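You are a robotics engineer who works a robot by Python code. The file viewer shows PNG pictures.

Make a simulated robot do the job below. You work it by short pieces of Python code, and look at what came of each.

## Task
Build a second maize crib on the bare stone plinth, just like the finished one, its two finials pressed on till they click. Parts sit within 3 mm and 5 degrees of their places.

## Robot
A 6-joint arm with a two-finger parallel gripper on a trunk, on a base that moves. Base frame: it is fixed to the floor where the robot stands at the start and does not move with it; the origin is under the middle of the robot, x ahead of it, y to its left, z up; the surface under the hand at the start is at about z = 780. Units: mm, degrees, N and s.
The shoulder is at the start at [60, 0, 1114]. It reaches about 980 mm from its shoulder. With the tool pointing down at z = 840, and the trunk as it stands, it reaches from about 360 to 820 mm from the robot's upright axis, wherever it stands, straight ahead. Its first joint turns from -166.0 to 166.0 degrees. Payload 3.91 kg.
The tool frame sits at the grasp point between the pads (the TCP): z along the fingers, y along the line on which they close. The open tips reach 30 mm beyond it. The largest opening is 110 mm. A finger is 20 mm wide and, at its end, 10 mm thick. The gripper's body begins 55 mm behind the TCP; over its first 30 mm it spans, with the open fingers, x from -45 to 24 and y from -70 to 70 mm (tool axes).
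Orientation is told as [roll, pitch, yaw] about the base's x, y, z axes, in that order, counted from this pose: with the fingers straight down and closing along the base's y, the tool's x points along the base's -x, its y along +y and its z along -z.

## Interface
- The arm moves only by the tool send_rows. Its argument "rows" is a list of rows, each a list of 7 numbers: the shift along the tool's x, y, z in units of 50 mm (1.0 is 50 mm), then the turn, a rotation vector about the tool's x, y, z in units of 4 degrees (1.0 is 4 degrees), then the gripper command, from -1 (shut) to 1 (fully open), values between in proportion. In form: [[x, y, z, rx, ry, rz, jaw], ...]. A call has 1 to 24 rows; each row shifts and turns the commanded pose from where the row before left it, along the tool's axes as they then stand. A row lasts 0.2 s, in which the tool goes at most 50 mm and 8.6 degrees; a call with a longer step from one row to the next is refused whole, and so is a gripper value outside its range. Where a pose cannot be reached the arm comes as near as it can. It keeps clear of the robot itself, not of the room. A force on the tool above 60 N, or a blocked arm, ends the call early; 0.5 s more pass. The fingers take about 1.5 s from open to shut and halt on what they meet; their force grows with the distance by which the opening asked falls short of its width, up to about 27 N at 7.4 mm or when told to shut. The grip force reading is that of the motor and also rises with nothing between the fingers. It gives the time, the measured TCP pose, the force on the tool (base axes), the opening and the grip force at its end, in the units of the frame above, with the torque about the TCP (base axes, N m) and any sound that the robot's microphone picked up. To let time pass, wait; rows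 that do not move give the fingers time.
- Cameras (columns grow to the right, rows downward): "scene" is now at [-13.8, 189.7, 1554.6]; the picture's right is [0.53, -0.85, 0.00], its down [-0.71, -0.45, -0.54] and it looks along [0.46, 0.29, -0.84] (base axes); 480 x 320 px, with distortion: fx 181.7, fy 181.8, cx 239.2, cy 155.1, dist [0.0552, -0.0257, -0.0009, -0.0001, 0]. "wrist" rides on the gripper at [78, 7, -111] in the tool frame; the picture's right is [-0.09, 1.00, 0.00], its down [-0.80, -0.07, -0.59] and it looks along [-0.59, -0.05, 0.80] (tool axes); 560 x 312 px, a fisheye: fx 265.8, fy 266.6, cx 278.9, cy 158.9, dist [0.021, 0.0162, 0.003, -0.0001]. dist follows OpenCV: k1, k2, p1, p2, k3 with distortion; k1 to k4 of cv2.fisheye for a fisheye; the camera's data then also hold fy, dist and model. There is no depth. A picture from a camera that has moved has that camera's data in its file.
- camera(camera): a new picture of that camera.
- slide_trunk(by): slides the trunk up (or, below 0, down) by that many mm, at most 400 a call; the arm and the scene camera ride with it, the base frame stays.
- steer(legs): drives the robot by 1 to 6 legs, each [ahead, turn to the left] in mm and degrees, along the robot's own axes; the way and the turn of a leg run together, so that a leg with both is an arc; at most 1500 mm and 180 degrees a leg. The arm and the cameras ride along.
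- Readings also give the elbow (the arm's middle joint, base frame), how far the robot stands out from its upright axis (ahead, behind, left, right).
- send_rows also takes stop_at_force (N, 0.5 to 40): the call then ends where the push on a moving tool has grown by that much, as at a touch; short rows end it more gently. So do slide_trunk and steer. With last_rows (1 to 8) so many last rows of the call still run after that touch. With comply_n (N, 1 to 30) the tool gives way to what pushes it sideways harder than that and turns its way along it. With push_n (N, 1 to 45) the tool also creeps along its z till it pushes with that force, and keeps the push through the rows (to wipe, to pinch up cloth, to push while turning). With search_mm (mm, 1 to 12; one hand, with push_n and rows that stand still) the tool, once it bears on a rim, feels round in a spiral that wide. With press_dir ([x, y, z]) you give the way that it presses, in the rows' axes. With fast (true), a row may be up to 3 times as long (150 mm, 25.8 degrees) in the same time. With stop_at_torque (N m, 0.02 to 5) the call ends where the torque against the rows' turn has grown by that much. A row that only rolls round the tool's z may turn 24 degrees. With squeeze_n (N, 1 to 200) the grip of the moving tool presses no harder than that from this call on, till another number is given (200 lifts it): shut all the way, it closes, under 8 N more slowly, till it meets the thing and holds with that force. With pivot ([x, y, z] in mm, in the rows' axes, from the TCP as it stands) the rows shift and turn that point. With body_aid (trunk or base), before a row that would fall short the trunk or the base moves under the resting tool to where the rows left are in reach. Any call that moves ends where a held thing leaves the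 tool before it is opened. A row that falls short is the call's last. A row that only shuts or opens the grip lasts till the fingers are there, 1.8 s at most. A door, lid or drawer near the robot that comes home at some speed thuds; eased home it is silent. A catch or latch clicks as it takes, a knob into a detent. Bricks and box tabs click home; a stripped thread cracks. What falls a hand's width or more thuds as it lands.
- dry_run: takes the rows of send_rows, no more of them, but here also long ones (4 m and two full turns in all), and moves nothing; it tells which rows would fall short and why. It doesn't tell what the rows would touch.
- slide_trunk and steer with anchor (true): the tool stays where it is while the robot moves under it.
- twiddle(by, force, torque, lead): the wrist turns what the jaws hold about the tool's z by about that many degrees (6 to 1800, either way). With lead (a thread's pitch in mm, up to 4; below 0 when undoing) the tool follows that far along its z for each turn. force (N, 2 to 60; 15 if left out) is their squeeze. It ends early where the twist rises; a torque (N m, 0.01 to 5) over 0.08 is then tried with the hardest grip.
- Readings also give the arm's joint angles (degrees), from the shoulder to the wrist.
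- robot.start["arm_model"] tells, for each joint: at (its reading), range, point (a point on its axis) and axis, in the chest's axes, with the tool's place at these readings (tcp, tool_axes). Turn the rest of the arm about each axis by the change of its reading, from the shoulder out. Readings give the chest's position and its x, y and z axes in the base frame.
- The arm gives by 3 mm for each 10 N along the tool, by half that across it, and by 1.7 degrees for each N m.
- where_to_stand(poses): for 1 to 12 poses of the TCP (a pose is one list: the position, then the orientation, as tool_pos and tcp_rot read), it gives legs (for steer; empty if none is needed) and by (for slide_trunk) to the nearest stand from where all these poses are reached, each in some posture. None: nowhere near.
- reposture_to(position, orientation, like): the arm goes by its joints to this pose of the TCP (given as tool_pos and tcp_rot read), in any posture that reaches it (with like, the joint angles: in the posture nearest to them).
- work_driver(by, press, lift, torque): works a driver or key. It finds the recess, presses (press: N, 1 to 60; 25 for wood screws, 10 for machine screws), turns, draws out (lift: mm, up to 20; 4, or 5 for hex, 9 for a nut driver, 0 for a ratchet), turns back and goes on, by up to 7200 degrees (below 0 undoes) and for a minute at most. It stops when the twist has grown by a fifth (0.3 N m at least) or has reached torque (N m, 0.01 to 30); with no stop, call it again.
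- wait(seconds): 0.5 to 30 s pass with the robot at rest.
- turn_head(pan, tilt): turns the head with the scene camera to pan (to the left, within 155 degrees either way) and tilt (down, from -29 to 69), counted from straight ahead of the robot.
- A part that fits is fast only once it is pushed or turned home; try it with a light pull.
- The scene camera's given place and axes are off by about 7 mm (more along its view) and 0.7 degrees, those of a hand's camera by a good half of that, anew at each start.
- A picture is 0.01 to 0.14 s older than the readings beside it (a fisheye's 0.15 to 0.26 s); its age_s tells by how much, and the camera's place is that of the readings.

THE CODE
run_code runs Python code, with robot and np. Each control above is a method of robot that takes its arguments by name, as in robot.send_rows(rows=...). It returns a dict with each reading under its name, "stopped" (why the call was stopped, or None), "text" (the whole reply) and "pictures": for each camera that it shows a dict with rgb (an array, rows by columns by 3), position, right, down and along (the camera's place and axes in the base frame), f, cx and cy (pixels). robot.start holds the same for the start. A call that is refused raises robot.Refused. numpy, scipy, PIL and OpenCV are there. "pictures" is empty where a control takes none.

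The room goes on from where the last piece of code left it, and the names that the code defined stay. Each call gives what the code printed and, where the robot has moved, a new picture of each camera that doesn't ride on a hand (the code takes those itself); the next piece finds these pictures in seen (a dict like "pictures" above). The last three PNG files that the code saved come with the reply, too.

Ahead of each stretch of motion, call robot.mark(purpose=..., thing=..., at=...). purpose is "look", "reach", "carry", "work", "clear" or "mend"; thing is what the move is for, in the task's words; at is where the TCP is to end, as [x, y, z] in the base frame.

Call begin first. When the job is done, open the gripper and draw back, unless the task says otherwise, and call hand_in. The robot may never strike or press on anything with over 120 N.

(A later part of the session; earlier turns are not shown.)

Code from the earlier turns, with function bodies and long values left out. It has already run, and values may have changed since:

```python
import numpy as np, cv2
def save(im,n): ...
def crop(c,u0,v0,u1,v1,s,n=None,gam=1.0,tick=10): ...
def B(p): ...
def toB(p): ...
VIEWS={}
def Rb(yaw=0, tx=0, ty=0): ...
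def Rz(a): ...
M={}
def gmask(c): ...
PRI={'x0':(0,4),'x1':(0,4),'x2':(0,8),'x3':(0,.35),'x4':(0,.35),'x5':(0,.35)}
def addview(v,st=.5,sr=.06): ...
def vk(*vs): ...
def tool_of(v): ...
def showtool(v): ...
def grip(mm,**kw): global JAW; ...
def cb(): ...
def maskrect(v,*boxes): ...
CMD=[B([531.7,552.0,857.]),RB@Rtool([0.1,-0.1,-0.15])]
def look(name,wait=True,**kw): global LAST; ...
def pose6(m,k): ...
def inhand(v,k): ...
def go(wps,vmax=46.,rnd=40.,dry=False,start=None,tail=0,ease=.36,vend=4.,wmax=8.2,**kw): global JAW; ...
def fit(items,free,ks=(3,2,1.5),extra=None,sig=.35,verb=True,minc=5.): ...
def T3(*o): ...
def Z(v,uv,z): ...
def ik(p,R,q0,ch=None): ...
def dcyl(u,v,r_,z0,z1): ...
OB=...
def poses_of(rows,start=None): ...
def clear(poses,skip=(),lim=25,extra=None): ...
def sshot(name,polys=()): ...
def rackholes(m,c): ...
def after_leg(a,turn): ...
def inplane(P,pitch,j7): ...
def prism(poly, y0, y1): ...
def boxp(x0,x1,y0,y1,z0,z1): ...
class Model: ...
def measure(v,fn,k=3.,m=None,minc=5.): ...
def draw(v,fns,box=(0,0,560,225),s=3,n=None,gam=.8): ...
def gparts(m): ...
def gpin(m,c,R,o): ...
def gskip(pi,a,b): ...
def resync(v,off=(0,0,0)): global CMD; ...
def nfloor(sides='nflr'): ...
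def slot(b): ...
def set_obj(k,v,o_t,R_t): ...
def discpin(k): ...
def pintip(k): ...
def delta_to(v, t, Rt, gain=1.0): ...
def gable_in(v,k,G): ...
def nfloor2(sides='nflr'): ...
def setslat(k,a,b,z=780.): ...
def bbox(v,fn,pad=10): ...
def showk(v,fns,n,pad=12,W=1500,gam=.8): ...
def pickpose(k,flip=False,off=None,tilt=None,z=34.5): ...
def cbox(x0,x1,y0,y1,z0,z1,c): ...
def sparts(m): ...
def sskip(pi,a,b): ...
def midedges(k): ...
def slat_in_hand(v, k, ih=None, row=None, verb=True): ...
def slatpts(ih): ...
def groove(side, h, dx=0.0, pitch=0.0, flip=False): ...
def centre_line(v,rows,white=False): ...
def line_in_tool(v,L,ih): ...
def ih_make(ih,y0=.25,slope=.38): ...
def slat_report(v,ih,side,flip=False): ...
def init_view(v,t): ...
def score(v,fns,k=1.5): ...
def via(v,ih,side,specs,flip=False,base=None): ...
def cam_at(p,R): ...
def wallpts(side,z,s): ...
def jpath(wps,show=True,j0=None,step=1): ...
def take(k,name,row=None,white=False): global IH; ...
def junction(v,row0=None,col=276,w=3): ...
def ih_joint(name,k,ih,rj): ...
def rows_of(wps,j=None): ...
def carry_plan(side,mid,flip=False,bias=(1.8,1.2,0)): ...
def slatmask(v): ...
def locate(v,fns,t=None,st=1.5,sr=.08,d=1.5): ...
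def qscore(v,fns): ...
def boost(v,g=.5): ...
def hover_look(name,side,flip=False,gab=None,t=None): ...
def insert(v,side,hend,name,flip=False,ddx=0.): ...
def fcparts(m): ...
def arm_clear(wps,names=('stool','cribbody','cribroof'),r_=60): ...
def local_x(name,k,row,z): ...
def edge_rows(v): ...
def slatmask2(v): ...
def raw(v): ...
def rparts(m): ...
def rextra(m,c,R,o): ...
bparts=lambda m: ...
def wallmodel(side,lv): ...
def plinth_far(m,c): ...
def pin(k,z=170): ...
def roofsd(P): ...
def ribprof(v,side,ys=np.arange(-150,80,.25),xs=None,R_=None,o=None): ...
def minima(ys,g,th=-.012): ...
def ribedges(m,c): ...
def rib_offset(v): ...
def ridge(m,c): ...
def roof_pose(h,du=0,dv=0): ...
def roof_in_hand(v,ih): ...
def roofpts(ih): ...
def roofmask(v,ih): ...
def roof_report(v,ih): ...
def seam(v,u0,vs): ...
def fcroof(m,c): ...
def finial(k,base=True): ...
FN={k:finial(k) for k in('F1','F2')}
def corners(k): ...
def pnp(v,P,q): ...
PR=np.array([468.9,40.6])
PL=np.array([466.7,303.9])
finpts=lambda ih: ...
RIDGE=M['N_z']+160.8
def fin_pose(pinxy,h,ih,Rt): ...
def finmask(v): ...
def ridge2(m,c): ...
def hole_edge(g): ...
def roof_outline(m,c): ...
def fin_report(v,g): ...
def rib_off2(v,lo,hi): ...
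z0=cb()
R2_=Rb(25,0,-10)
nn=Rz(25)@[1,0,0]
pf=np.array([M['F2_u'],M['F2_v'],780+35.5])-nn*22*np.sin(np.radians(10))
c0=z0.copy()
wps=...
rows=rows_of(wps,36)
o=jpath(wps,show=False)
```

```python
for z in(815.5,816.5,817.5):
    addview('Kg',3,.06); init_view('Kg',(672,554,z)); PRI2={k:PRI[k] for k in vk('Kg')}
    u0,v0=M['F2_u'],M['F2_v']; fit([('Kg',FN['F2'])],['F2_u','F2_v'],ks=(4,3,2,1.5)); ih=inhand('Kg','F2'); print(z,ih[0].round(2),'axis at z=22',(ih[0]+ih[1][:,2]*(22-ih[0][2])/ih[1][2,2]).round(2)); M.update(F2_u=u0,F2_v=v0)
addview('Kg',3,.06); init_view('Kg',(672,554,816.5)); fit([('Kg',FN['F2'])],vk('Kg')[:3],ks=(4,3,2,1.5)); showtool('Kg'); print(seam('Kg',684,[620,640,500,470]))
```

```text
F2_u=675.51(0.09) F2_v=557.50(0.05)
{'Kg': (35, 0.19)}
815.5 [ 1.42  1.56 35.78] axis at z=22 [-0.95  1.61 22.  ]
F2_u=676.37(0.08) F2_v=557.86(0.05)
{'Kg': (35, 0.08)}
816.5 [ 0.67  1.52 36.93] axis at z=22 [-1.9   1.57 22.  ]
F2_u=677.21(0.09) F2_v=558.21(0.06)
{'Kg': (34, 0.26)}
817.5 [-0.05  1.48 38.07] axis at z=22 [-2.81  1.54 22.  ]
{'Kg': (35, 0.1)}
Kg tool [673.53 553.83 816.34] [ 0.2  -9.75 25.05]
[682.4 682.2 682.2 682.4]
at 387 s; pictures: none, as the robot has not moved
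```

```python
C0=cb(); go([(cb()+Rz(25)@[1.5,1.1,-.8],CMD[1],27)],vmax=1.2,vend=1.2)
grip(15,squeeze_n=7)
grip(0,squeeze_n=200)
look('Kh',show=False); VIEWS['Kh']['mask']=gmask(VIEWS['Kh'])
addview('Kh',1.,.06); init_view('Kh',toB(tool_of('Kg')[0])+cb()-C0)
fit([('Kh',FN['F2'])],vk('Kh')[:3],ks=(3,2,1.5),minc=3); showtool('Kh'); IHF=inhand('Kh','F2'); print(IHF[0]); print(seam('Kh',684,[620,640,500,470]))
draw('Kh',[FN['F2']],(240,90,330,185),9,'a.png',.6);
OB.pop('fin2',None)
for yaw in(25,0,-20):
    Rt=Rz(yaw-25)@CMD[1]; ph,_=fin_pose(PL,34,IHF,Rt); c0=cb()
    wps=[(c0-nn*16+[0,0,45],CMD[1]),(c0-nn*70+[0,0,190],CMD[1]),(ph+[40,70,35],Rt),(ph+[0,0,20],Rt),(ph,Rt)]
    print(yaw); go(wps+[(ph-[0,0,40],Rt)],dry=True); o=jpath(wps+[(ph-[0,0,40],Rt)],show=False); print(o.min(0).round(0),o.max(0).round(0))
```

```text
rows 2
t 387.8 tcp(b) [675.7 557.  815.8] rpy(b) [ 0.2 -9.8 25.1] F(b) [0.4 0.2 0.1] M(b) [ 0.01  0.01 -0.02] w 26.6 gf 0.1 stop None
   > joints allow a turn about the tool's z of: [160.0, -180.0]
   cmd [675.2 557.7 814.7] [ -0. -10.  25.]
t 388.9 tcp(b) [674.3 558.2 815.2] rpy(b) [ 0.  -9.9 25.2] F(b) [ 0.1 -0.   0.3] M(b) [ 0.    0.01 -0.02] w 20.1 gf 7.5 stop None
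   > mean force: [-0.09, 0.0, 0.39]
   > joints allow a turn about the tool's z of: [160.0, -180.0]
   cmd [675.2 557.7 814.7] [ -0. -10.  25.]
t 389.3 tcp(b) [674.3 558.2 815.2] rpy(b) [ 0.  -9.9 25.2] F(b) [-0.6  0.2  0.9] M(b) [-0.04  0.04  0.02] w 19.7 gf 26.2 stop None
   > mean force: [0.25, -0.14, 0.31]
   > joints allow a turn about the tool's z of: [160.0, -180.0]
   cmd [675.2 557.7 814.7] [ -0. -10.  25.]
mean force [0.08 0.18 0.3 ] M [-0.018  0.008 -0.02 ]
Kh cam-derived tcp [673.94 558.72 816.61] [ 0.03 -9.86 25.2 ]
{'Kh': (33, 0.13)}
Kh tool [674.66 555.71 815.47] [ 0.03 -9.86 25.2 ]
[ 2.49751967  0.40370232 35.57522365]
[683.  682.8 683.2 683.4]
25
every row is in reach
[-41. -14.  96.  -5.  21. -13.   0.] [-20.  53. 144.   3.  47.  14.   0.]
0
every row is in reach
[-41. -14.  96.  -6.  21.  14.   0.] [-24.  53. 144.  -4.  48.  30.   0.]
-20
every row is in reach
[-41. -13.  96. -11.  21.  14.   0.] [-26.  53. 143.  -4.  50.  55.   0.]
at 390 s; pictures: scene, a.png
```

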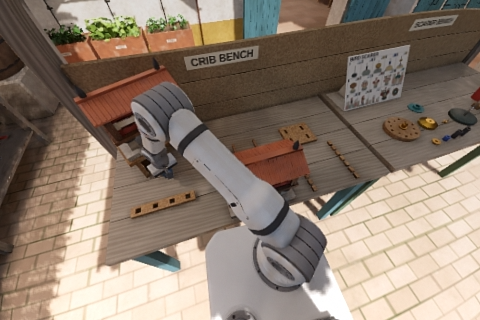

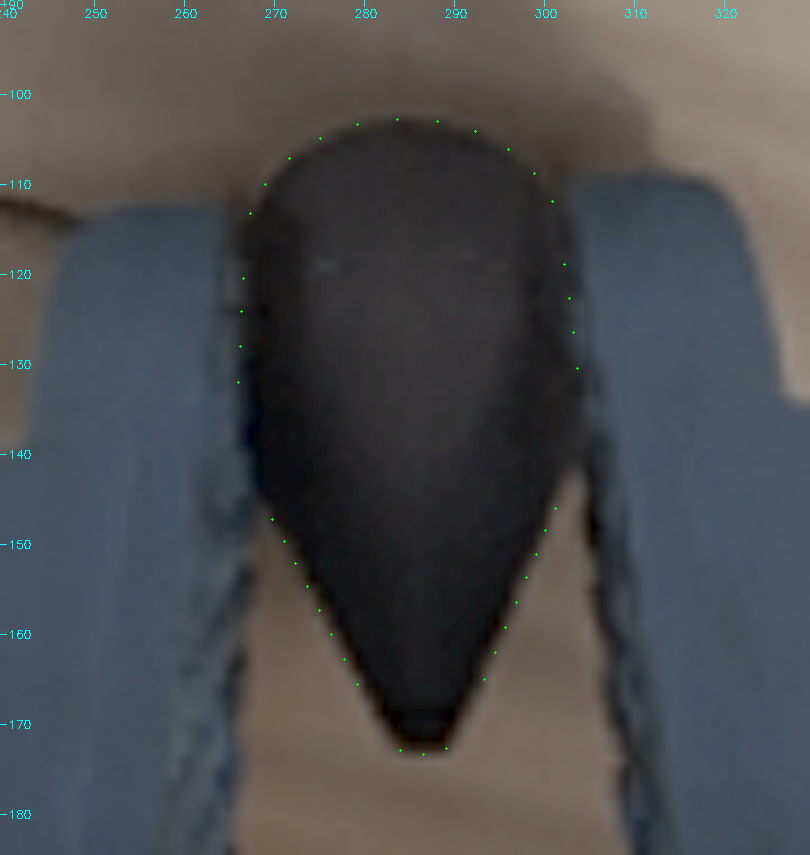

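```python
Rt=Rz(-25)@CMD[1]; ph,_=fin_pose(PL,33,IHF,Rt); c0=cb(); ph=ph+[0,0,0]
wps=[(c0-nn*16+[0,0,45],CMD[1]),(c0-nn*70+[0,0,190],Rz(-8)@CMD[1]),(ph+[40,70,32],Rt),(ph+[0,0,16],Rt),(ph,Rt)]
rows=rows_of(wps); clear(poses_of(rows),extra=finpts(IHF),lim=35); print(len(rows)); arm_clear(wps)
robot.mark(purpose='carry',thing='second finial',at=list(B(fin_pose(PL,0,IHF,Rt)[0])))
go(wps)
look('Ki',show=False); finmask('Ki'); set_obj('F2','Ki',*IHF)
draw('Ki',[ridge2,roof_outline,hole_edge(1),FN['F2']],(0,0,560,225),3,'a.png',.7); draw('Ki',[],(230,50,340,180),7,'b.png',.6);
```

```text
[((12.1, 0), ('held', 'table')), ((16.3, 0), ('tips', 'table')), ((20.9, 0), ('body', 'stool')), ((23.8, 18), ('held', 'g1pin')), ((26.9, 0), ('body', 'leg1')), ((28.3, 18), ('tips', 'g1pin')), ((31.0, 18), ('held', 'roof')), ((32.7, 0), ('wrist', 'stool'))]
19
forearm {'stool': (71, 0), 'cribbody': (54, 0), 'cribroof': (68, 2)}
rows 19
t 394.0 tcp(b) [ 463.7  304.9 1114.8] rpy(b) [-0.2 -9.9  0.1] F(b) [ 0.   0.1 -1. ] M(b) [-0.02  0.01 -0.01] w 19.7 gf 26.1 stop None
   > joints allow a turn about the tool's z of: [150.0, -190.0]
   cmd [ 463.   303.5 1113.4] [ -0. -10.   0.]
mean force [-0.19 -0.46 -0.1 ] M [-0.013 -0.005 -0.01 ]
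Ki cam-derived tcp [ 462.57  304.82 1114.63] [-0.18 -9.85  0.1 ]
at 395 s; pictures: scene, a.png, b.png
```

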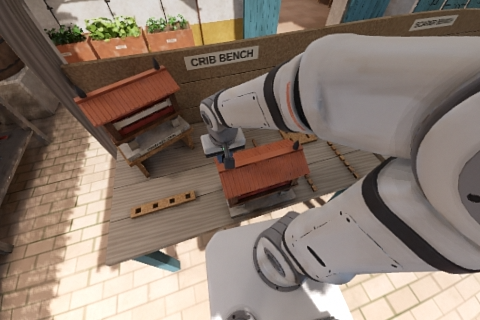

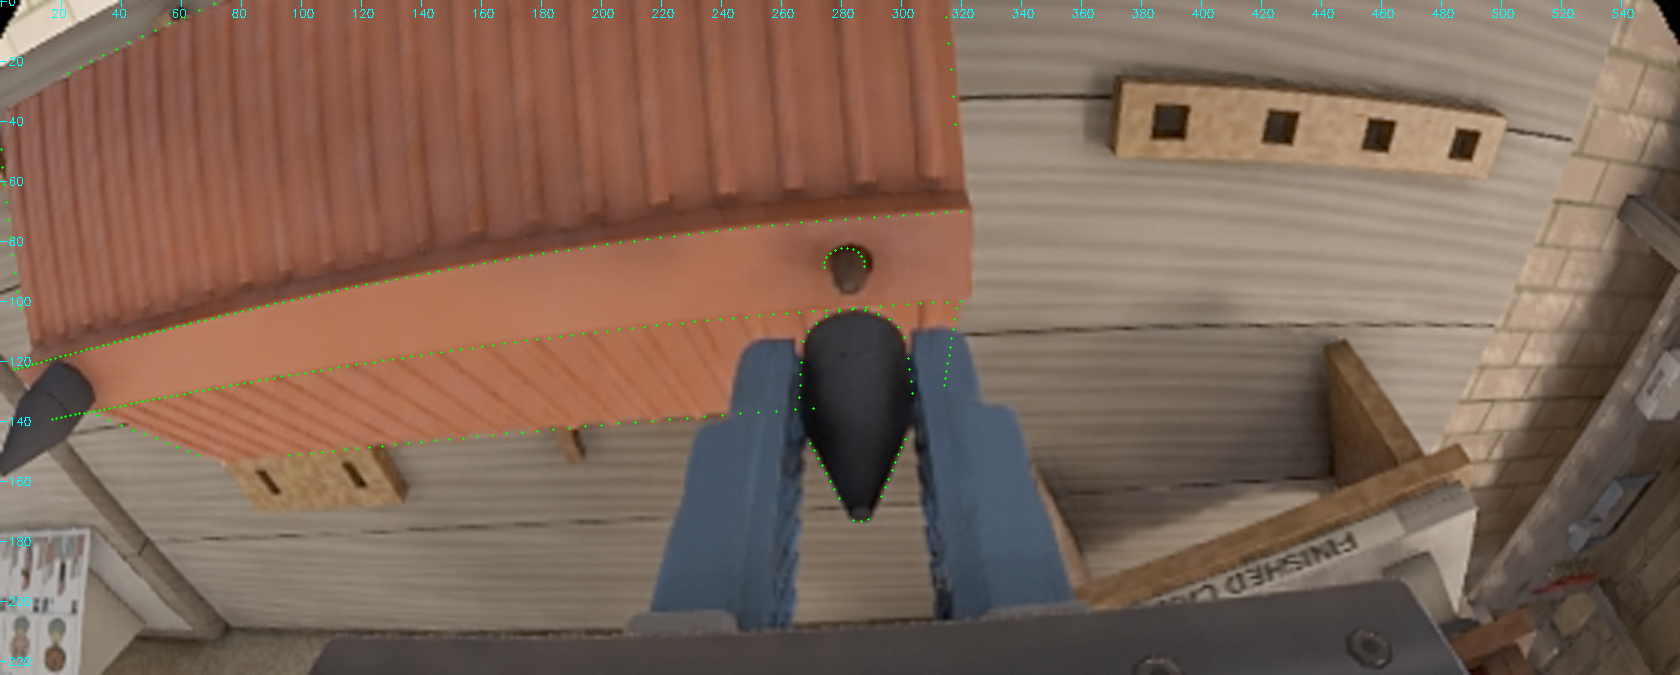

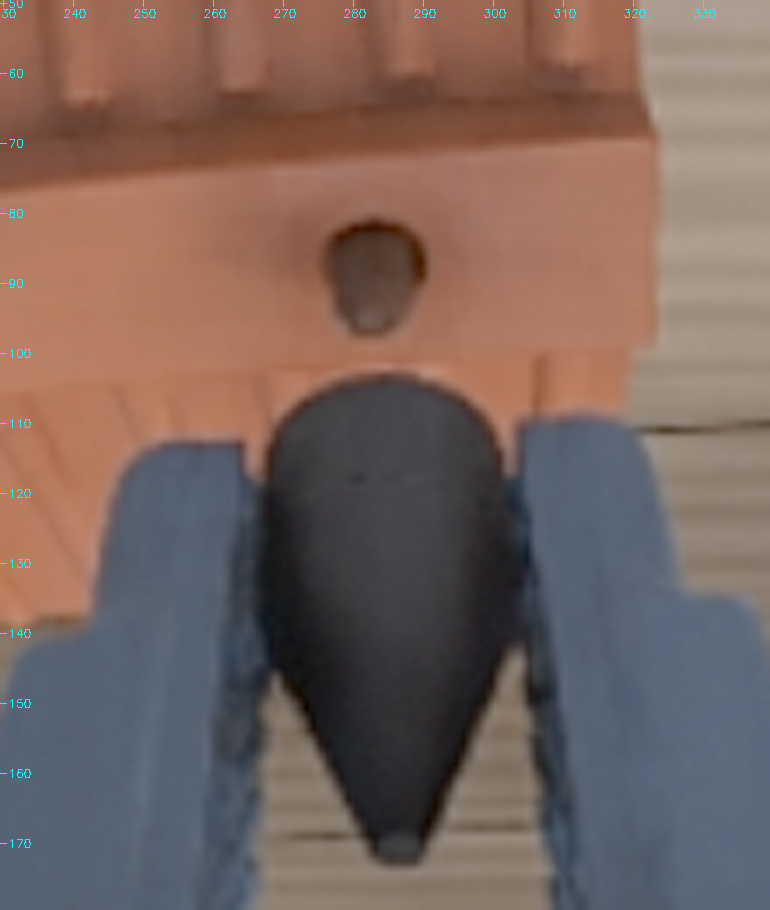

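```python
maskrect('Ki',(0,115,36,165))
locate('Ki',[ridge2,roof_outline,hole_edge(1)],cb(),sr=.06); fin_report('Ki',1)
print('pin tip',Z('Ki',(282.2,94.7),RIDGE+9.2),'hole',pose6(M,'RF')[1]+pose6(M,'RF')[0]@[0,M['Rhv'],M['RH']])
M.update(F1_u=469.1,F1_v=40.9,F1_z=RIDGE,F1_rx=0.,F1_ry=0.)
draw('Ki',[ridge2,roof_outline,hole_edge(1)],(200,40,340,130),9,'a.png',.6); draw('Ki',[ridge2,FN['F1']],(0,100,70,170),9,'b.png',.6);
```

```text
{'Ki': (219, 0.2)}
score 137.6 raw [ 462.6  304.8 1114.6]
Ki tool [ 462.07  303.52 1116.29] [-0.18 -9.95  0.05]
finial base - hole [-0.89  0.18 35.86] lean [-0.09  0.21]
pin tip [ 467.   302.9 1054.2] hole [ 466.63877716  303.63277526 1044.95707598]
at 395 s; pictures: a.png, b.png
```

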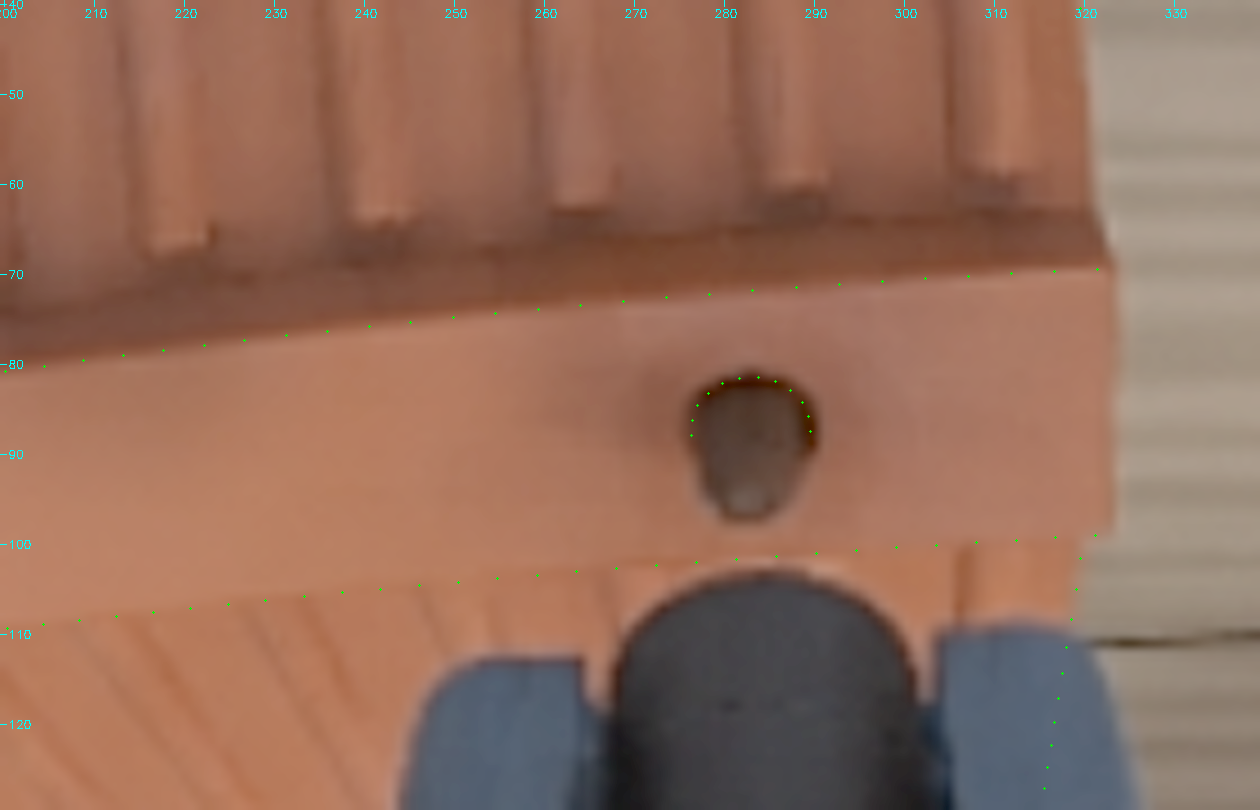

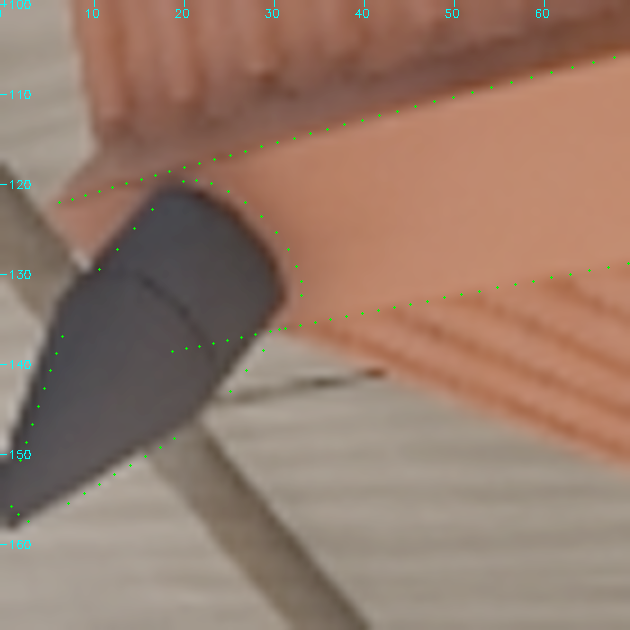

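```python
C0=cb(); go([(cb()+[.9,-.7,-20.5],CMD[1])],vmax=9,vend=3)
look('Kj',show=False); finmask('Kj'); maskrect('Kj',(0,115,30,175)); addview('Kj',2,.06); init_view('Kj',toB(tool_of('Ki')[0])+cb()-C0)
fit([('Kj',ridge2),('Kj',roof_outline),('Kj',hole_edge(1))],vk('Kj'),ks=(3,2,1.5),minc=3); showtool('Kj'); fin_report('Kj',1)
draw('Kj',[ridge2,roof_outline,hole_edge(1)],(200,50,340,140),9,'a.png',.6);
```

```text
rows 5
t 395.9 tcp(b) [ 463.   303.  1094.9] rpy(b) [-0.2 -9.9  0.1] F(b) [ 0.5  0.2 -0.5] M(b) [ 0.02 -0.03 -0.01] w 19.7 gf 26.6 stop None
   > joints allow a turn about the tool's z of: [150.0, -190.0]
   cmd [ 463.9  302.8 1092.9] [ -0. -10.   0.]
mean force [-0.64  0.81  0.  ] M [ 0.041 -0.006  0.01 ]
Kj cam-derived tcp [ 461.38  302.26 1094.27] [-0.2  -9.87  0.16]
{'Kj': (196, 0.19)}
Kj tool [ 461.46  301.53 1095.7 ] [-0.14 -9.91  0.06]
finial base - hole [-1.52 -1.78 15.27] lean [-0.04  0.17]
at 396 s; pictures: scene, a.png
```

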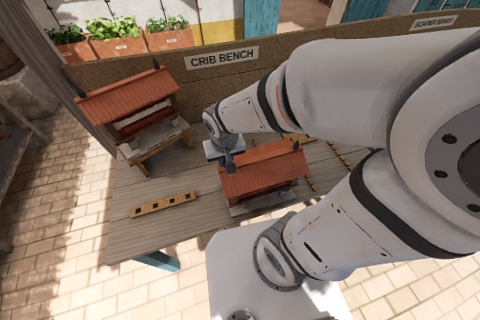

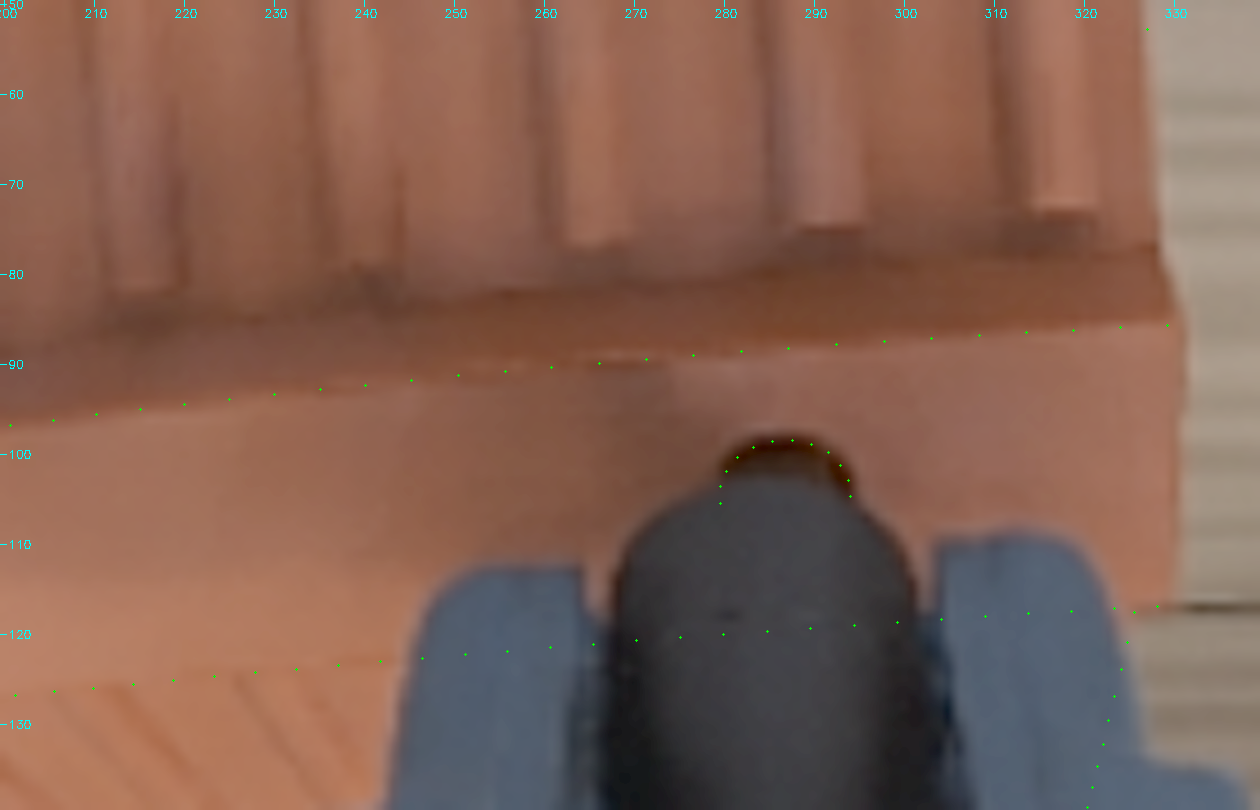

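```python
C0=cb(); r=go([(cb()+[1.5,1.1,-2.5],CMD[1]),(cb()+[1.5,1.1,-17.2],CMD[1])],vmax=2.,vend=2.,rnd=.5,stop_at_force=5.)
look('Kk',show=False); finmask('Kk'); maskrect('Kk',(0,115,30,185)); addview('Kk',2,.06); init_view('Kk',toB(tool_of('Kj')[0])+cb()-C0)
fit([('Kk',ridge2),('Kk',roof_outline)],vk('Kk'),ks=(3,2,1.5),minc=3); showtool('Kk'); fin_report('Kk',1)
save(np.hstack([draw(v,[],(235,85,335,180),7,None,.6) for v in('Kj','Kk')]),'a.png')
```

```text
rows 9
t 397.6 tcp(b) [ 464.2  301.2 1093. ] rpy(b) [-0.  -9.7  0.1] F(b) [-2.5  1.2  0.6] M(b) [0.04 0.06 0.01] w 19.4 gf 26.4 stop stopped in row 3: the force on the tool changed by as much as was asked; the commanded pose now lies on the row's line, as far along as the tool got
   > joints allow a turn about the tool's z of: [150.0, -190.0]
   > stopped in row 3: the force on the tool changed by as much as was asked; the commanded pose now lies on the row's line, as far along as the tool got
   cmd [ 463.9  302.8 1092.9] [ -0. -10.   0.]
mean force [-1.4 -0.5  1.5] M [-0.019  0.084  0.   ]
Kk cam-derived tcp [ 463.85  303.68 1092.47] [-0.27 -9.63  0.08]
{'Kk': (186, 0.21)}
Kk tool [ 463.13  301.74 1094.21] [-0.28 -9.69  0.08]
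finial base - hole [ 0.01 -1.66 13.77] lean [0.17 0.32]
at 398 s; pictures: scene, a.png
```

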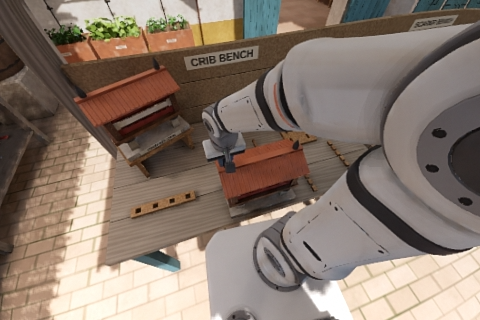

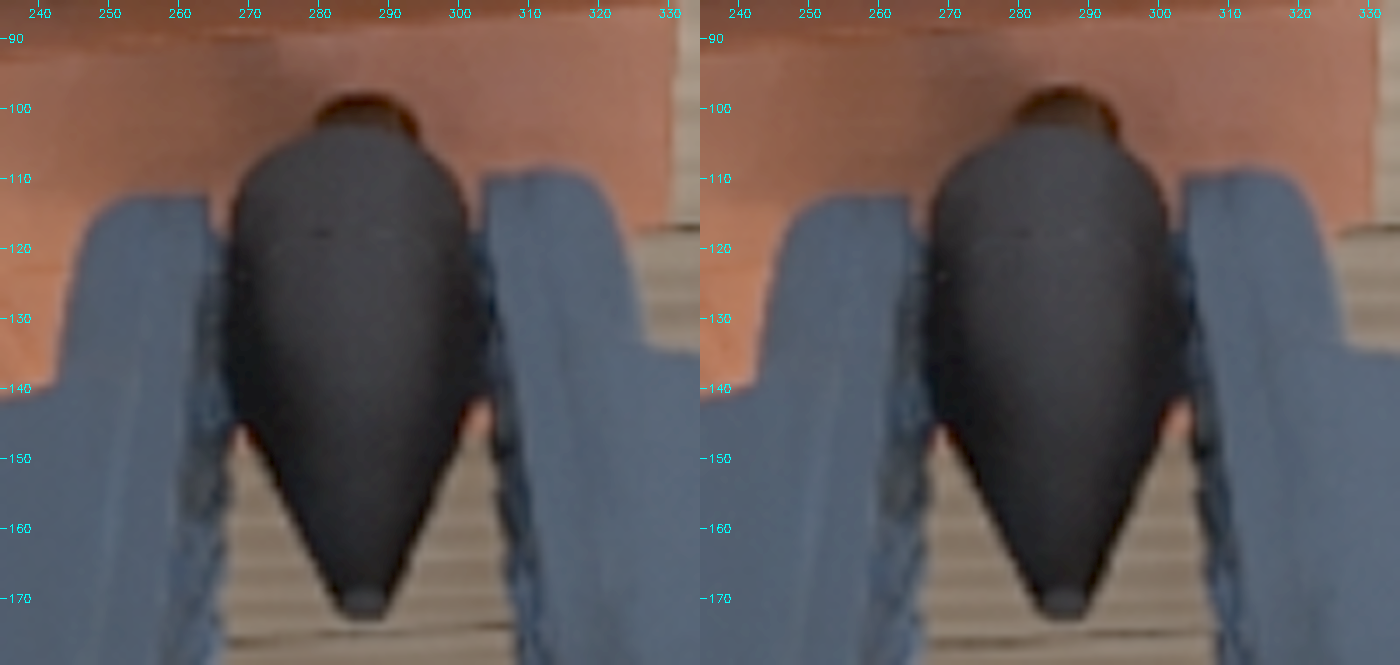

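```python
save(np.hstack([draw('R3e',[],(125,75,165,110),14,None,1),draw('R3f',[],(35,180,75,215),14,None,1)]),'a.png')
print(T3(('R3e',(139.5,95.2)),('R3f',(54,208.5))),'floor',M['N_z'],'ridge',RIDGE)
# first finial's height on the new crib, and the finished crib's right finial
for v in('Ki','Kj','Kk'):
    keep=VIEWS[v]['mask']; VIEWS[v]['mask']=gmask(VIEWS[v]); M.update(F1_u=469.,F1_v=40.9,F1_z=RIDGE+2); PRI['F1_v']=(40.9,.3)
    fit([(v,FN['F1'])],['F1_u','F1_v','F1_z'],ks=(2,1.5),minc=3); print('   over ridge',round(M['F1_z']-RIDGE,2)); VIEWS[v]['mask']=keep
PRI.pop('F1_v')
q=np.array([M['FC_u'],M['FC_v'],M['FC_z']+162])+Rz(M['FC_a'])@[0,-131.6,0]; M.update(F3_u=q[0],F3_v=q[1],F3_z=q[2],F3_a=0.,F3_rx=0.,F3_ry=0.); FN['F3']=finial('F3',base=False)
VIEWS['L1']['mask'][240:280,503:530]=False
fit([('L1',FN['F3'])],['F3_z'],ks=(3,2,1.5)); print('finished finial base over floor',M['F3_z']-M['FC_z'])
save(np.hstack([draw('L1',[FN['F3'],fcroof],(490,235,535,280),12,None,.7),draw('Kk',[FN['F1'],ridge2],(0,130,45,175),12,None,.6)]),'b.png')
```

```text
(array([ 466. ,  303. , 1055.3]), np.float64(1.22)) floor 884.1557759649096 ridge 1044.9557759649097
F1_u=467.79(0.14) F1_v=40.92(0.29) F1_z=1046.98(0.22)
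{'Ki': (30, 0.07)}
   over ridge 2.02
F1_u=467.41(0.17) F1_v=40.91(0.30) F1_z=1047.26(0.21)
{'Kj': (18, 0.03)}
   over ridge 2.3
F1_u=467.54(0.18) F1_v=40.91(0.30) F1_z=1047.19(0.21)
{'Kk': (17, 0.06)}
   over ridge 2.23
F3_z=1196.69(0.31)
{'L1': (19, 0.18)}
finished finial base over floor 162.41068829661936
at 398 s; pictures: a.png, b.png
```

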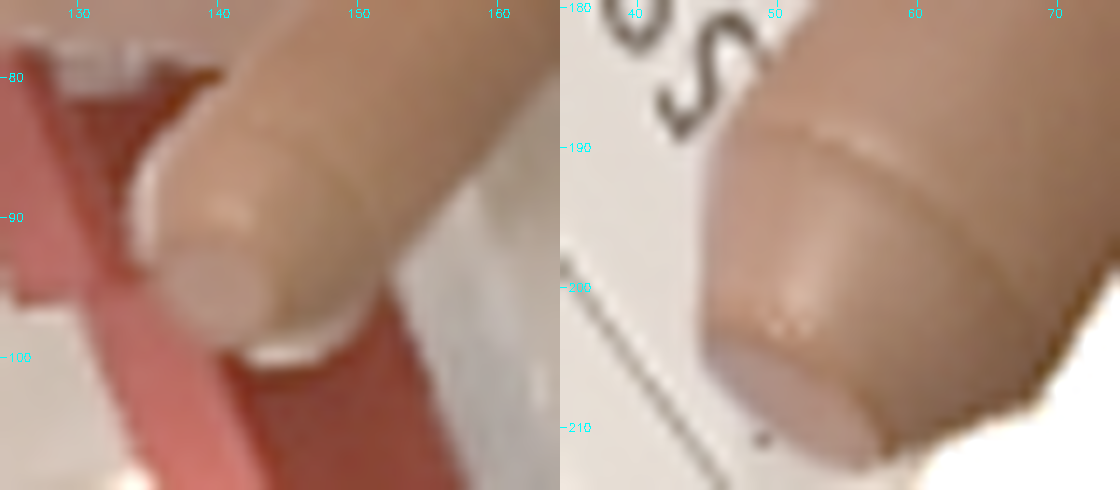

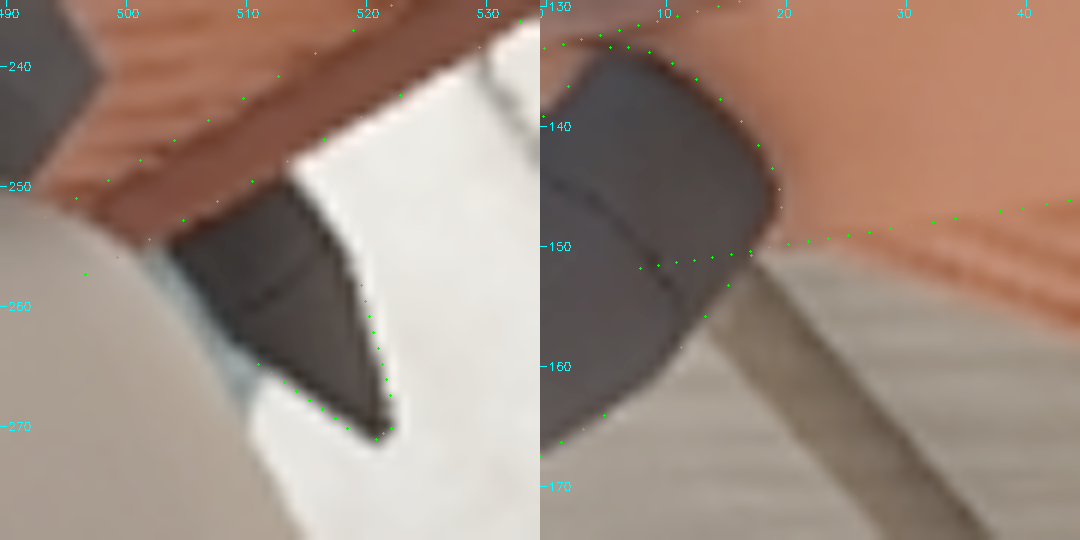

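```python
robot.mark(purpose='mend',thing='second finial',at=list(B(fin_pose(PL,0,IHF,Rt)[0])))
C0=cb(); go([(cb()+[-.3,.2,2.],CMD[1]),(cb()+[-.9,.6,2.5],CMD[1])],vmax=1.6,vend=1.6,rnd=.3)
look('Kl',show=False); finmask('Kl'); maskrect('Kl',(0,115,30,185)); addview('Kl',2,.06); init_view('Kl',toB(tool_of('Kk')[0])+cb()-C0)
fit([('Kl',ridge2),('Kl',roof_outline),('Kl',hole_edge(1))],vk('Kl'),ks=(3,2,1.5),minc=3); showtool('Kl'); fin_report('Kl',1)
save(np.hstack([draw(v,[],(260,88,310,128),12,None,.55) for v in('Kk','Kl')]+[draw('Ki',[],(260,70,310,110),12,None,.55)]),'a.png')
```

```text
rows 2
t 398.7 tcp(b) [ 464.   305.1 1094.7] rpy(b) [-0.1 -9.8  0.2] F(b) [-0.2 -0.4 -1.4] M(b) [-0.04 -0.02  0.  ] w 19.4 gf 25.9 stop None
   > joints allow a turn about the tool's z of: [150.0, -190.0]
   cmd [ 463.   303.4 1095.4] [ -0. -10.   0.]
mean force [-0.43 -0.25 -1.  ] M [-0.013 -0.005  0.   ]
Kl cam-derived tcp [ 464.85  303.37 1095.64] [-0.08 -9.93  0.04]
{'Kl': (199, 0.22)}
Kl tool [ 463.14  302.87 1096.47] [-0.1  -9.94  0.05]
finial base - hole [ 0.18 -0.42 16.04] lean [-0.08  0.13]
at 399 s; pictures: scene, a.png
```

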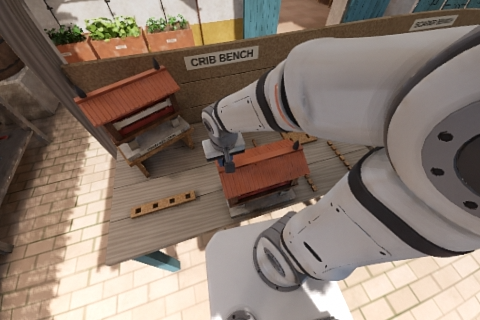

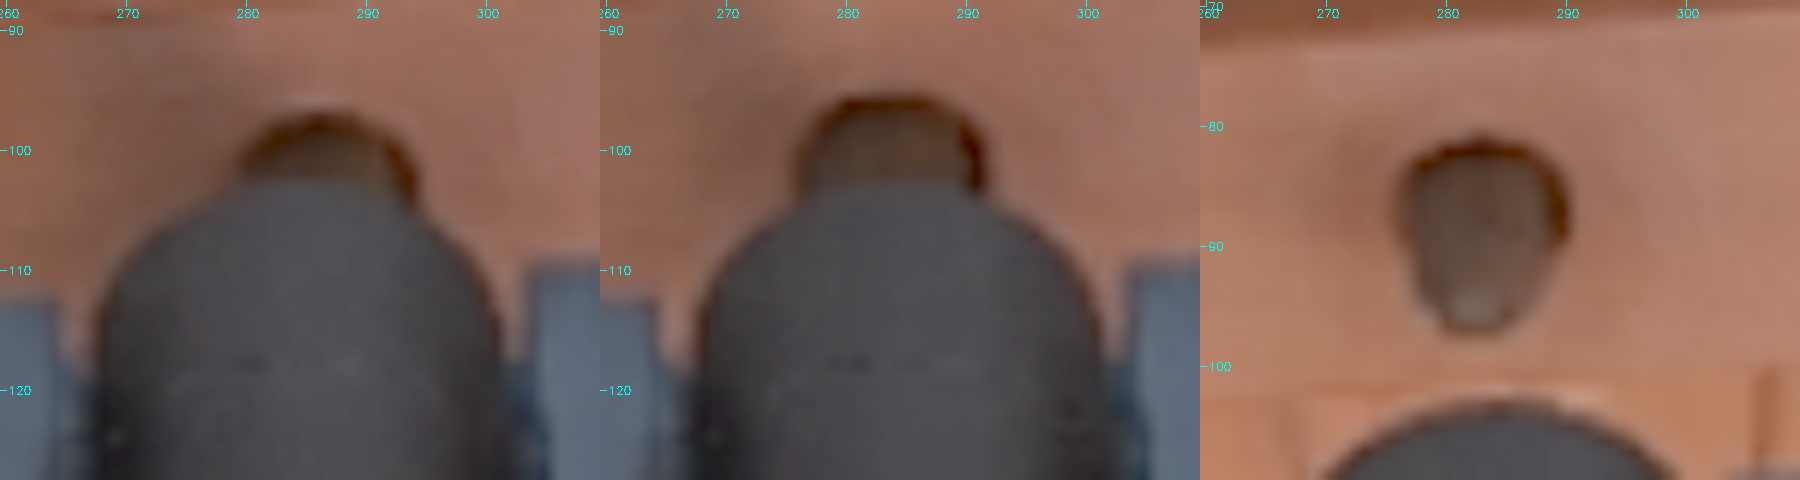

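```python
for v in('Ki','Kj','Kk','Kl'):
    ys,g=ribprof(v,-1,np.arange(-60,158,.25),np.arange(20,60,1.)); g=np.nan_to_num(g)
    # phase of the 16 mm pattern in windows along the ridge
    ph_=[]
    for yc in(-20,12,44,76,108,132):
        w=np.abs(ys-yc)<16 if yc!=132 else np.abs(ys-yc)<16; z=(g[w]*np.exp(2j*np.pi*ys[w]/16)).sum(); ph_.append(np.angle(z)/2/np.pi*16)
    print(v,np.round(ph_,2),minima(ys,g,-.02))
    print('   ridge corners',[ (Z(v,uv,RIDGE)) for uv in {'Ki':[(323.2,69),(323,98.8)],'Kj':[(331,85.3),(330,117)]}.get(v,[])])
for v in('Kh','Kl'):
    addview(v+'x',1,1); VIEWS[v+'x']=dict(VIEWS[v]); VIEWS[v+'x']['mask']=gmask(VIEWS[v]); set_obj('F2',v+'x',*IHF)
    fit([(v+'x',FN['F2'])],['F2_u','F2_v','F2_z'],ks=(2,1.5),minc=3); print(v,inhand(v+'x','F2')[0].round(2))
```

```text
Ki [ 1.41  1.19 -0.43 -4.04 -3.87 -3.78] [-54.0, -44.75, -38.0, -28.5, -22.0, -12.25, -6.0, 4.0, 10.0, 20.0, 26.0, 36.25, 42.25, 52.25, 58.25, 68.5, 74.5, 84.5, 91.0, 100.5, 106.75, 116.75, 132.75, 148.75]
   ridge corners [array([ 454.2,  331.3, 1045. ]), array([ 478.2,  331.6, 1045. ])]
Kj [ 0.73  0.77 -0.3  -4.1  -4.34 -4.01] [-54.75, -38.75, -29.5, -22.75, -13.0, -6.75, 3.25, 9.5, 19.5, 25.5, 35.75, 41.75, 51.75, 57.75, 68.0, 74.0, 84.0, 90.25, 100.25, 106.75, 116.25, 123.25, 132.5, 139.5, 148.5]
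   ridge corners [array([ 454.3,  331.2, 1045. ]), array([ 478.5,  331.6, 1045. ])]
Kk [ 0.89  0.97  0.12 -3.71 -4.15 -3.87] [-55.0, -38.75, -29.5, -22.75, -13.0, -6.5, 3.25, 9.5, 19.5, 25.75, 35.75, 41.75, 52.0, 58.0, 68.25, 74.25, 84.25, 90.5, 100.25, 107.0, 116.5, 123.25, 132.5, 139.5, 148.75]
   ridge corners []
Kl [ 0.58  0.71  0.   -3.77 -4.49 -4.07] [-55.0, -38.75, -29.5, -22.75, -13.25, -6.75, 3.0, 9.25, 19.25, 25.5, 35.5, 41.5, 51.75, 57.75, 68.0, 73.75, 84.0, 90.25, 100.25, 107.0, 116.25, 123.0, 132.5, 139.5, 148.5]
   ridge corners []
F2_u=676.98(0.28) F2_v=560.63(0.12) F2_z=781.21(0.31)
{'Khx': (33, 0.12)}
Kh [ 2.55  0.41 35.49]
F2_u=468.54(0.30) F2_v=303.73(0.05) F2_z=1060.18(0.31)
{'Klx': (32, 0.13)}
Kl [ 2.48  0.41 35.56]
at 399 s; pictures: none, as the robot has not moved
```

```python
robot.mark(purpose='carry',thing='second finial',at=list(B(fin_pose(PL,0,IHF,Rt)[0])))
C0=cb(); r=go([(cb()+[-1.1,-.1,-1.],CMD[1]),(cb()+[-1.1,-.1,-17.5],CMD[1])],vmax=1.8,vend=1.8,rnd=.3,stop_at_force=5.)
look('Km',show=False); finmask('Km'); maskrect('Km',(0,115,30,195)); addview('Km',2,.06); init_view('Km',toB(tool_of('Kl')[0])+cb()-C0)
fit([('Km',ridge2),('Km',roof_outline)],vk('Km'),ks=(3,2,1.5),minc=3); showtool('Km'); fin_report('Km',1)
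save(np.hstack([draw(v,[],(235,85,335,180),7,None,.6) for v in('Kl','Km')]),'a.png')
```

```text
rows 10
t 401.6 tcp(b) [ 463.9  303.3 1082.2] rpy(b) [ 0.  -9.7  0.2] F(b) [-3.2  1.  -0.7] M(b) [0.03 0.11 0.  ] w 19.4 gf 26.5 stop stopped in row 10: the force on the tool changed by as much as was asked; the commanded pose now lies on the row's line, as far along as the tool got
   > joints allow a turn about the tool's z of: [150.0, -190.0]
   > heard: snap
   > stopped in row 10: the force on the tool changed by as much as was asked; the commanded pose now lies on the row's line, as far along as the tool got
   cmd [ 461.9  303.3 1082.2] [ -0. -10.   0.]
mean force [-1.89  0.14 -1.2 ] M [ 0.035  0.083 -0.01 ]
Km cam-derived tcp [ 462.05  303.41 1082.61] [-0.19 -9.66  0.12]
{'Km': (177, 0.18)}
Km tool [ 460.58  303.11 1082.86] [-0.2  -9.69  0.17]
finial base - hole [-2.54 -0.23  2.41] lean [0.17 0.23]
at 402 s; pictures: scene, a.png
```

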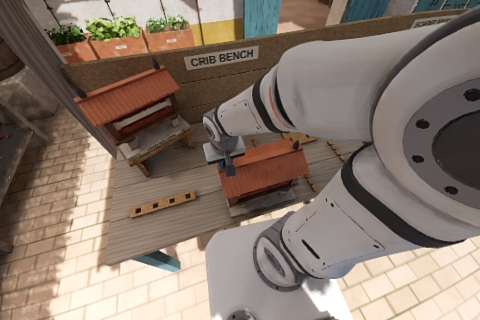

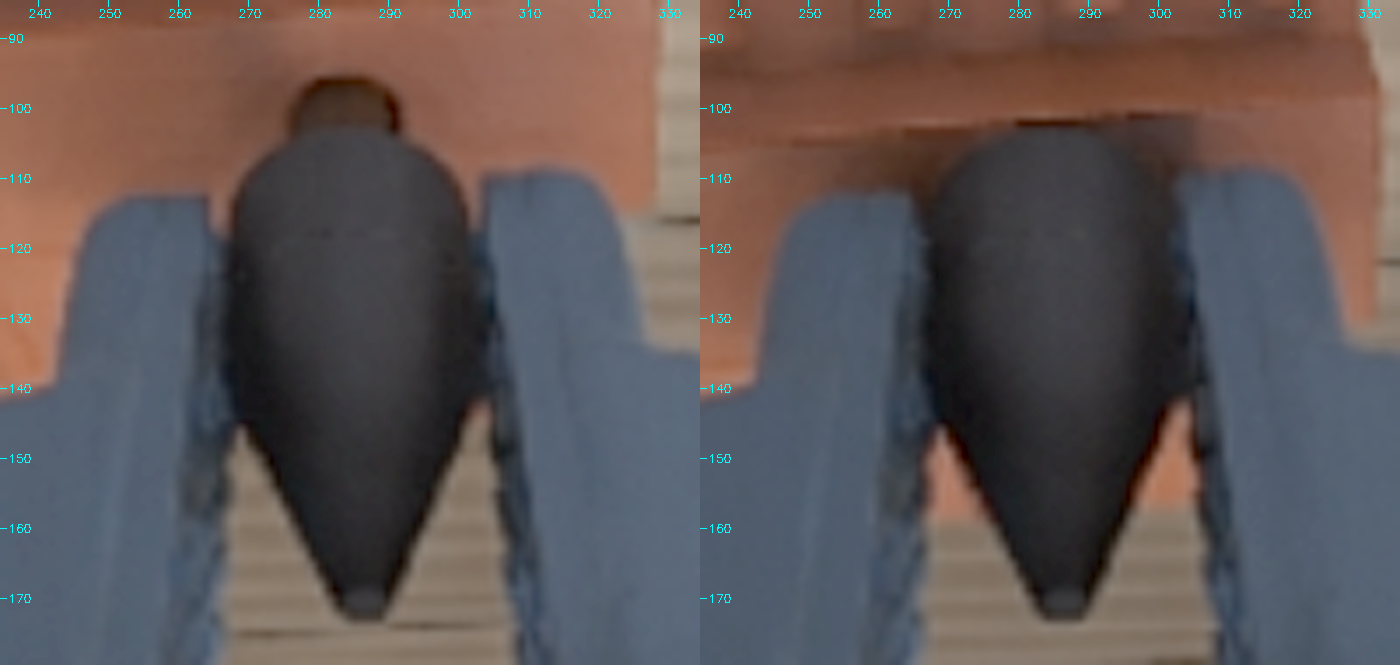

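```python
robot.mark(purpose='work',thing='second finial',at=list(B(cb())))
z0=cb()+[-.4,0,0]
r=go([(z0+[0,0,-4.5],CMD[1])],vmax=2,vend=2,tail=2)
r=go([(z0+[0,0,.6],CMD[1])],vmax=2,vend=2,tail=3)
look('Kn',show=False); finmask('Kn'); maskrect('Kn',(0,115,30,195)); addview('Kn',2,.06); init_view('Kn',toB(tool_of('Km')[0]))
fit([('Kn',ridge2),('Kn',roof_outline)],vk('Kn'),ks=(3,2,1.5),minc=3); showtool('Kn'); fin_report('Kn',1)
save(np.hstack([draw(v,[],(235,85,335,180),7,None,.6) for v in('Km','Kn')]),'a.png')
```

```text
rows 5
t 403.2 tcp(b) [ 463.8  303.4 1082.1] rpy(b) [ 0.1 -9.9  0.1] F(b) [-2.3 -0.1 10.8] M(b) [ 0.05  0.11 -0.05] w 19.9 gf 27.0 stop None
   > mean force: [-3.24, -0.74, 10.96]
   > joints allow a turn about the tool's z of: [150.0, -190.0]
   cmd [ 461.5  303.3 1077.7] [ -0. -10.   0.]
rows 6
t 404.5 tcp(b) [ 463.8  303.5 1082.1] rpy(b) [ 0.1 -9.8  0.1] F(b) [-0.7 -0.8 -2.8] M(b) [ 0.02  0.02 -0.02] w 19.6 gf 26.6 stop None
   > mean force: [-0.02, -0.85, -2.97]
   > joints allow a turn about the tool's z of: [150.0, -190.0]
   cmd [ 461.5  303.3 1082.8] [ -0. -10.   0.]
mean force [-0.12 -0.28 -3.1 ] M [-0.005  0.013  0.01 ]
Kn cam-derived tcp [ 461.94  303.58 1082.61] [-0.22 -9.78  0.12]
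{'Kn': (178, 0.18)}
Kn tool [ 460.58  303.16 1082.75] [-0.23 -9.81  0.16]
finial base - hole [-2.46 -0.2   2.31] lean [0.05 0.26]
at 405 s; pictures: scene, a.png
```

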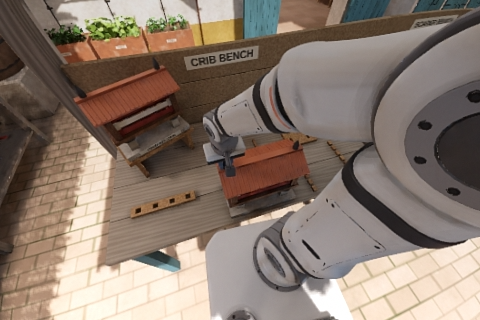

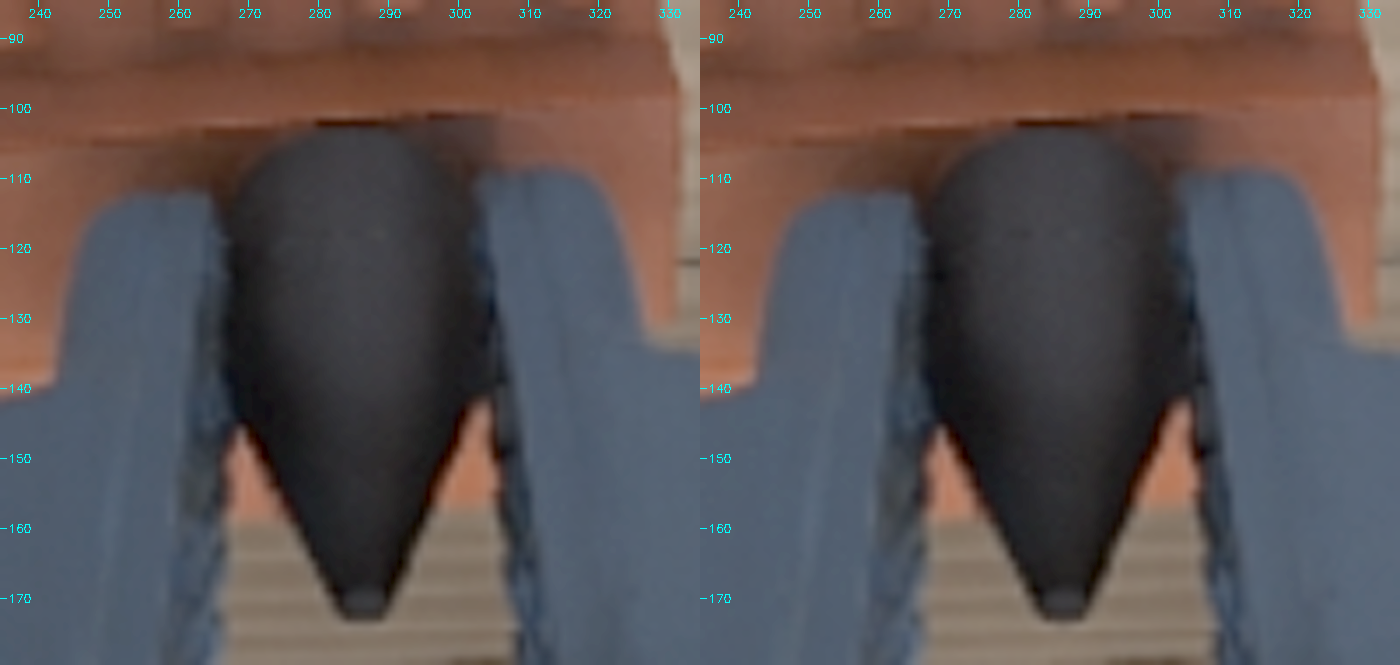

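```python
OB['finL']=dcyl(PL[0],PL[1],10.5,RIDGE,RIDGE+43)
c0=cb(); pend=np.array([470,540,1160.]); Rend=Rb(-75,0,-15)
wps=[(c0+[0,0,70],CMD[1],44),(pend,Rend,70)]
rows=rows_of(wps,44); clear(poses_of(rows),lim=40); print(len(rows)); arm_clear(wps); o=jpath(wps,show=False); print(o.min(0).round(0),o.max(0).round(0))
robot.mark(purpose='clear',thing='second finial',at=list(B(pend)))
grip(44)
go(wps,rnd=25)
look('Za',show=False); draw('Za',[],(0,0,560,312),3,'a.png',.7)
c=sshot('Sz'); crop(c,60,40,360,260,5,'b.png',.8); crop(c,205,125,325,225,10,'c.png',.7)
```

```text
[((10.9, 0), ('tips', 'finL')), ((13.6, 0), ('fingers', 'finL')), ((20.3, 0), ('tips', 'roof')), ((21.5, 0), ('tips', 'g1pin')), ((39.7, 0), ('tips', 'g1'))]
18
forearm {'stool': (425, 17), 'cribbody': (276, 17), 'cribroof': (231, 17)}
[-58. -15. 105. -15.  39.  21.   0.] [-24.  12. 142.  -4.  72. 133.   0.]
t 405.8 tcp(b) [ 463.2  305.4 1082.1] rpy(b) [ 0.1 -9.9  0.1] F(b) [-1.2  0.2  0.4] M(b) [ 0.03 -0.01  0.  ] w 43.5 gf 0.1 stop None
   > mean force: [-0.16, -0.3, -1.04]
   > joints allow a turn about the tool's z of: [150.0, -190.0]
   cmd [ 461.5  303.3 1082.8] [ -0. -10.   0.]
rows 18
t 409.7 tcp(b) [ 471.4  541.4 1158.5] rpy(b) [ -0.1 -15.  -74.8] F(b) [-0.7 -0.3 -0.2] M(b) [0.   0.01 0.01] w 69.9 gf 0.0 stop None
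   > joints allow a turn about the tool's z of: [40.0, -300.0]
   cmd [ 470.  540. 1160.] [ -0. -15. -75.]
mean force [ 0.01 -0.22  0.2 ] M [-0.03 -0.02  0.01]
Za cam-derived tcp [ 470.07  541.96 1159.83] [ -0.09 -14.92 -74.74]
at 410 s; pictures: scene, a.png, b.png, c.png
```

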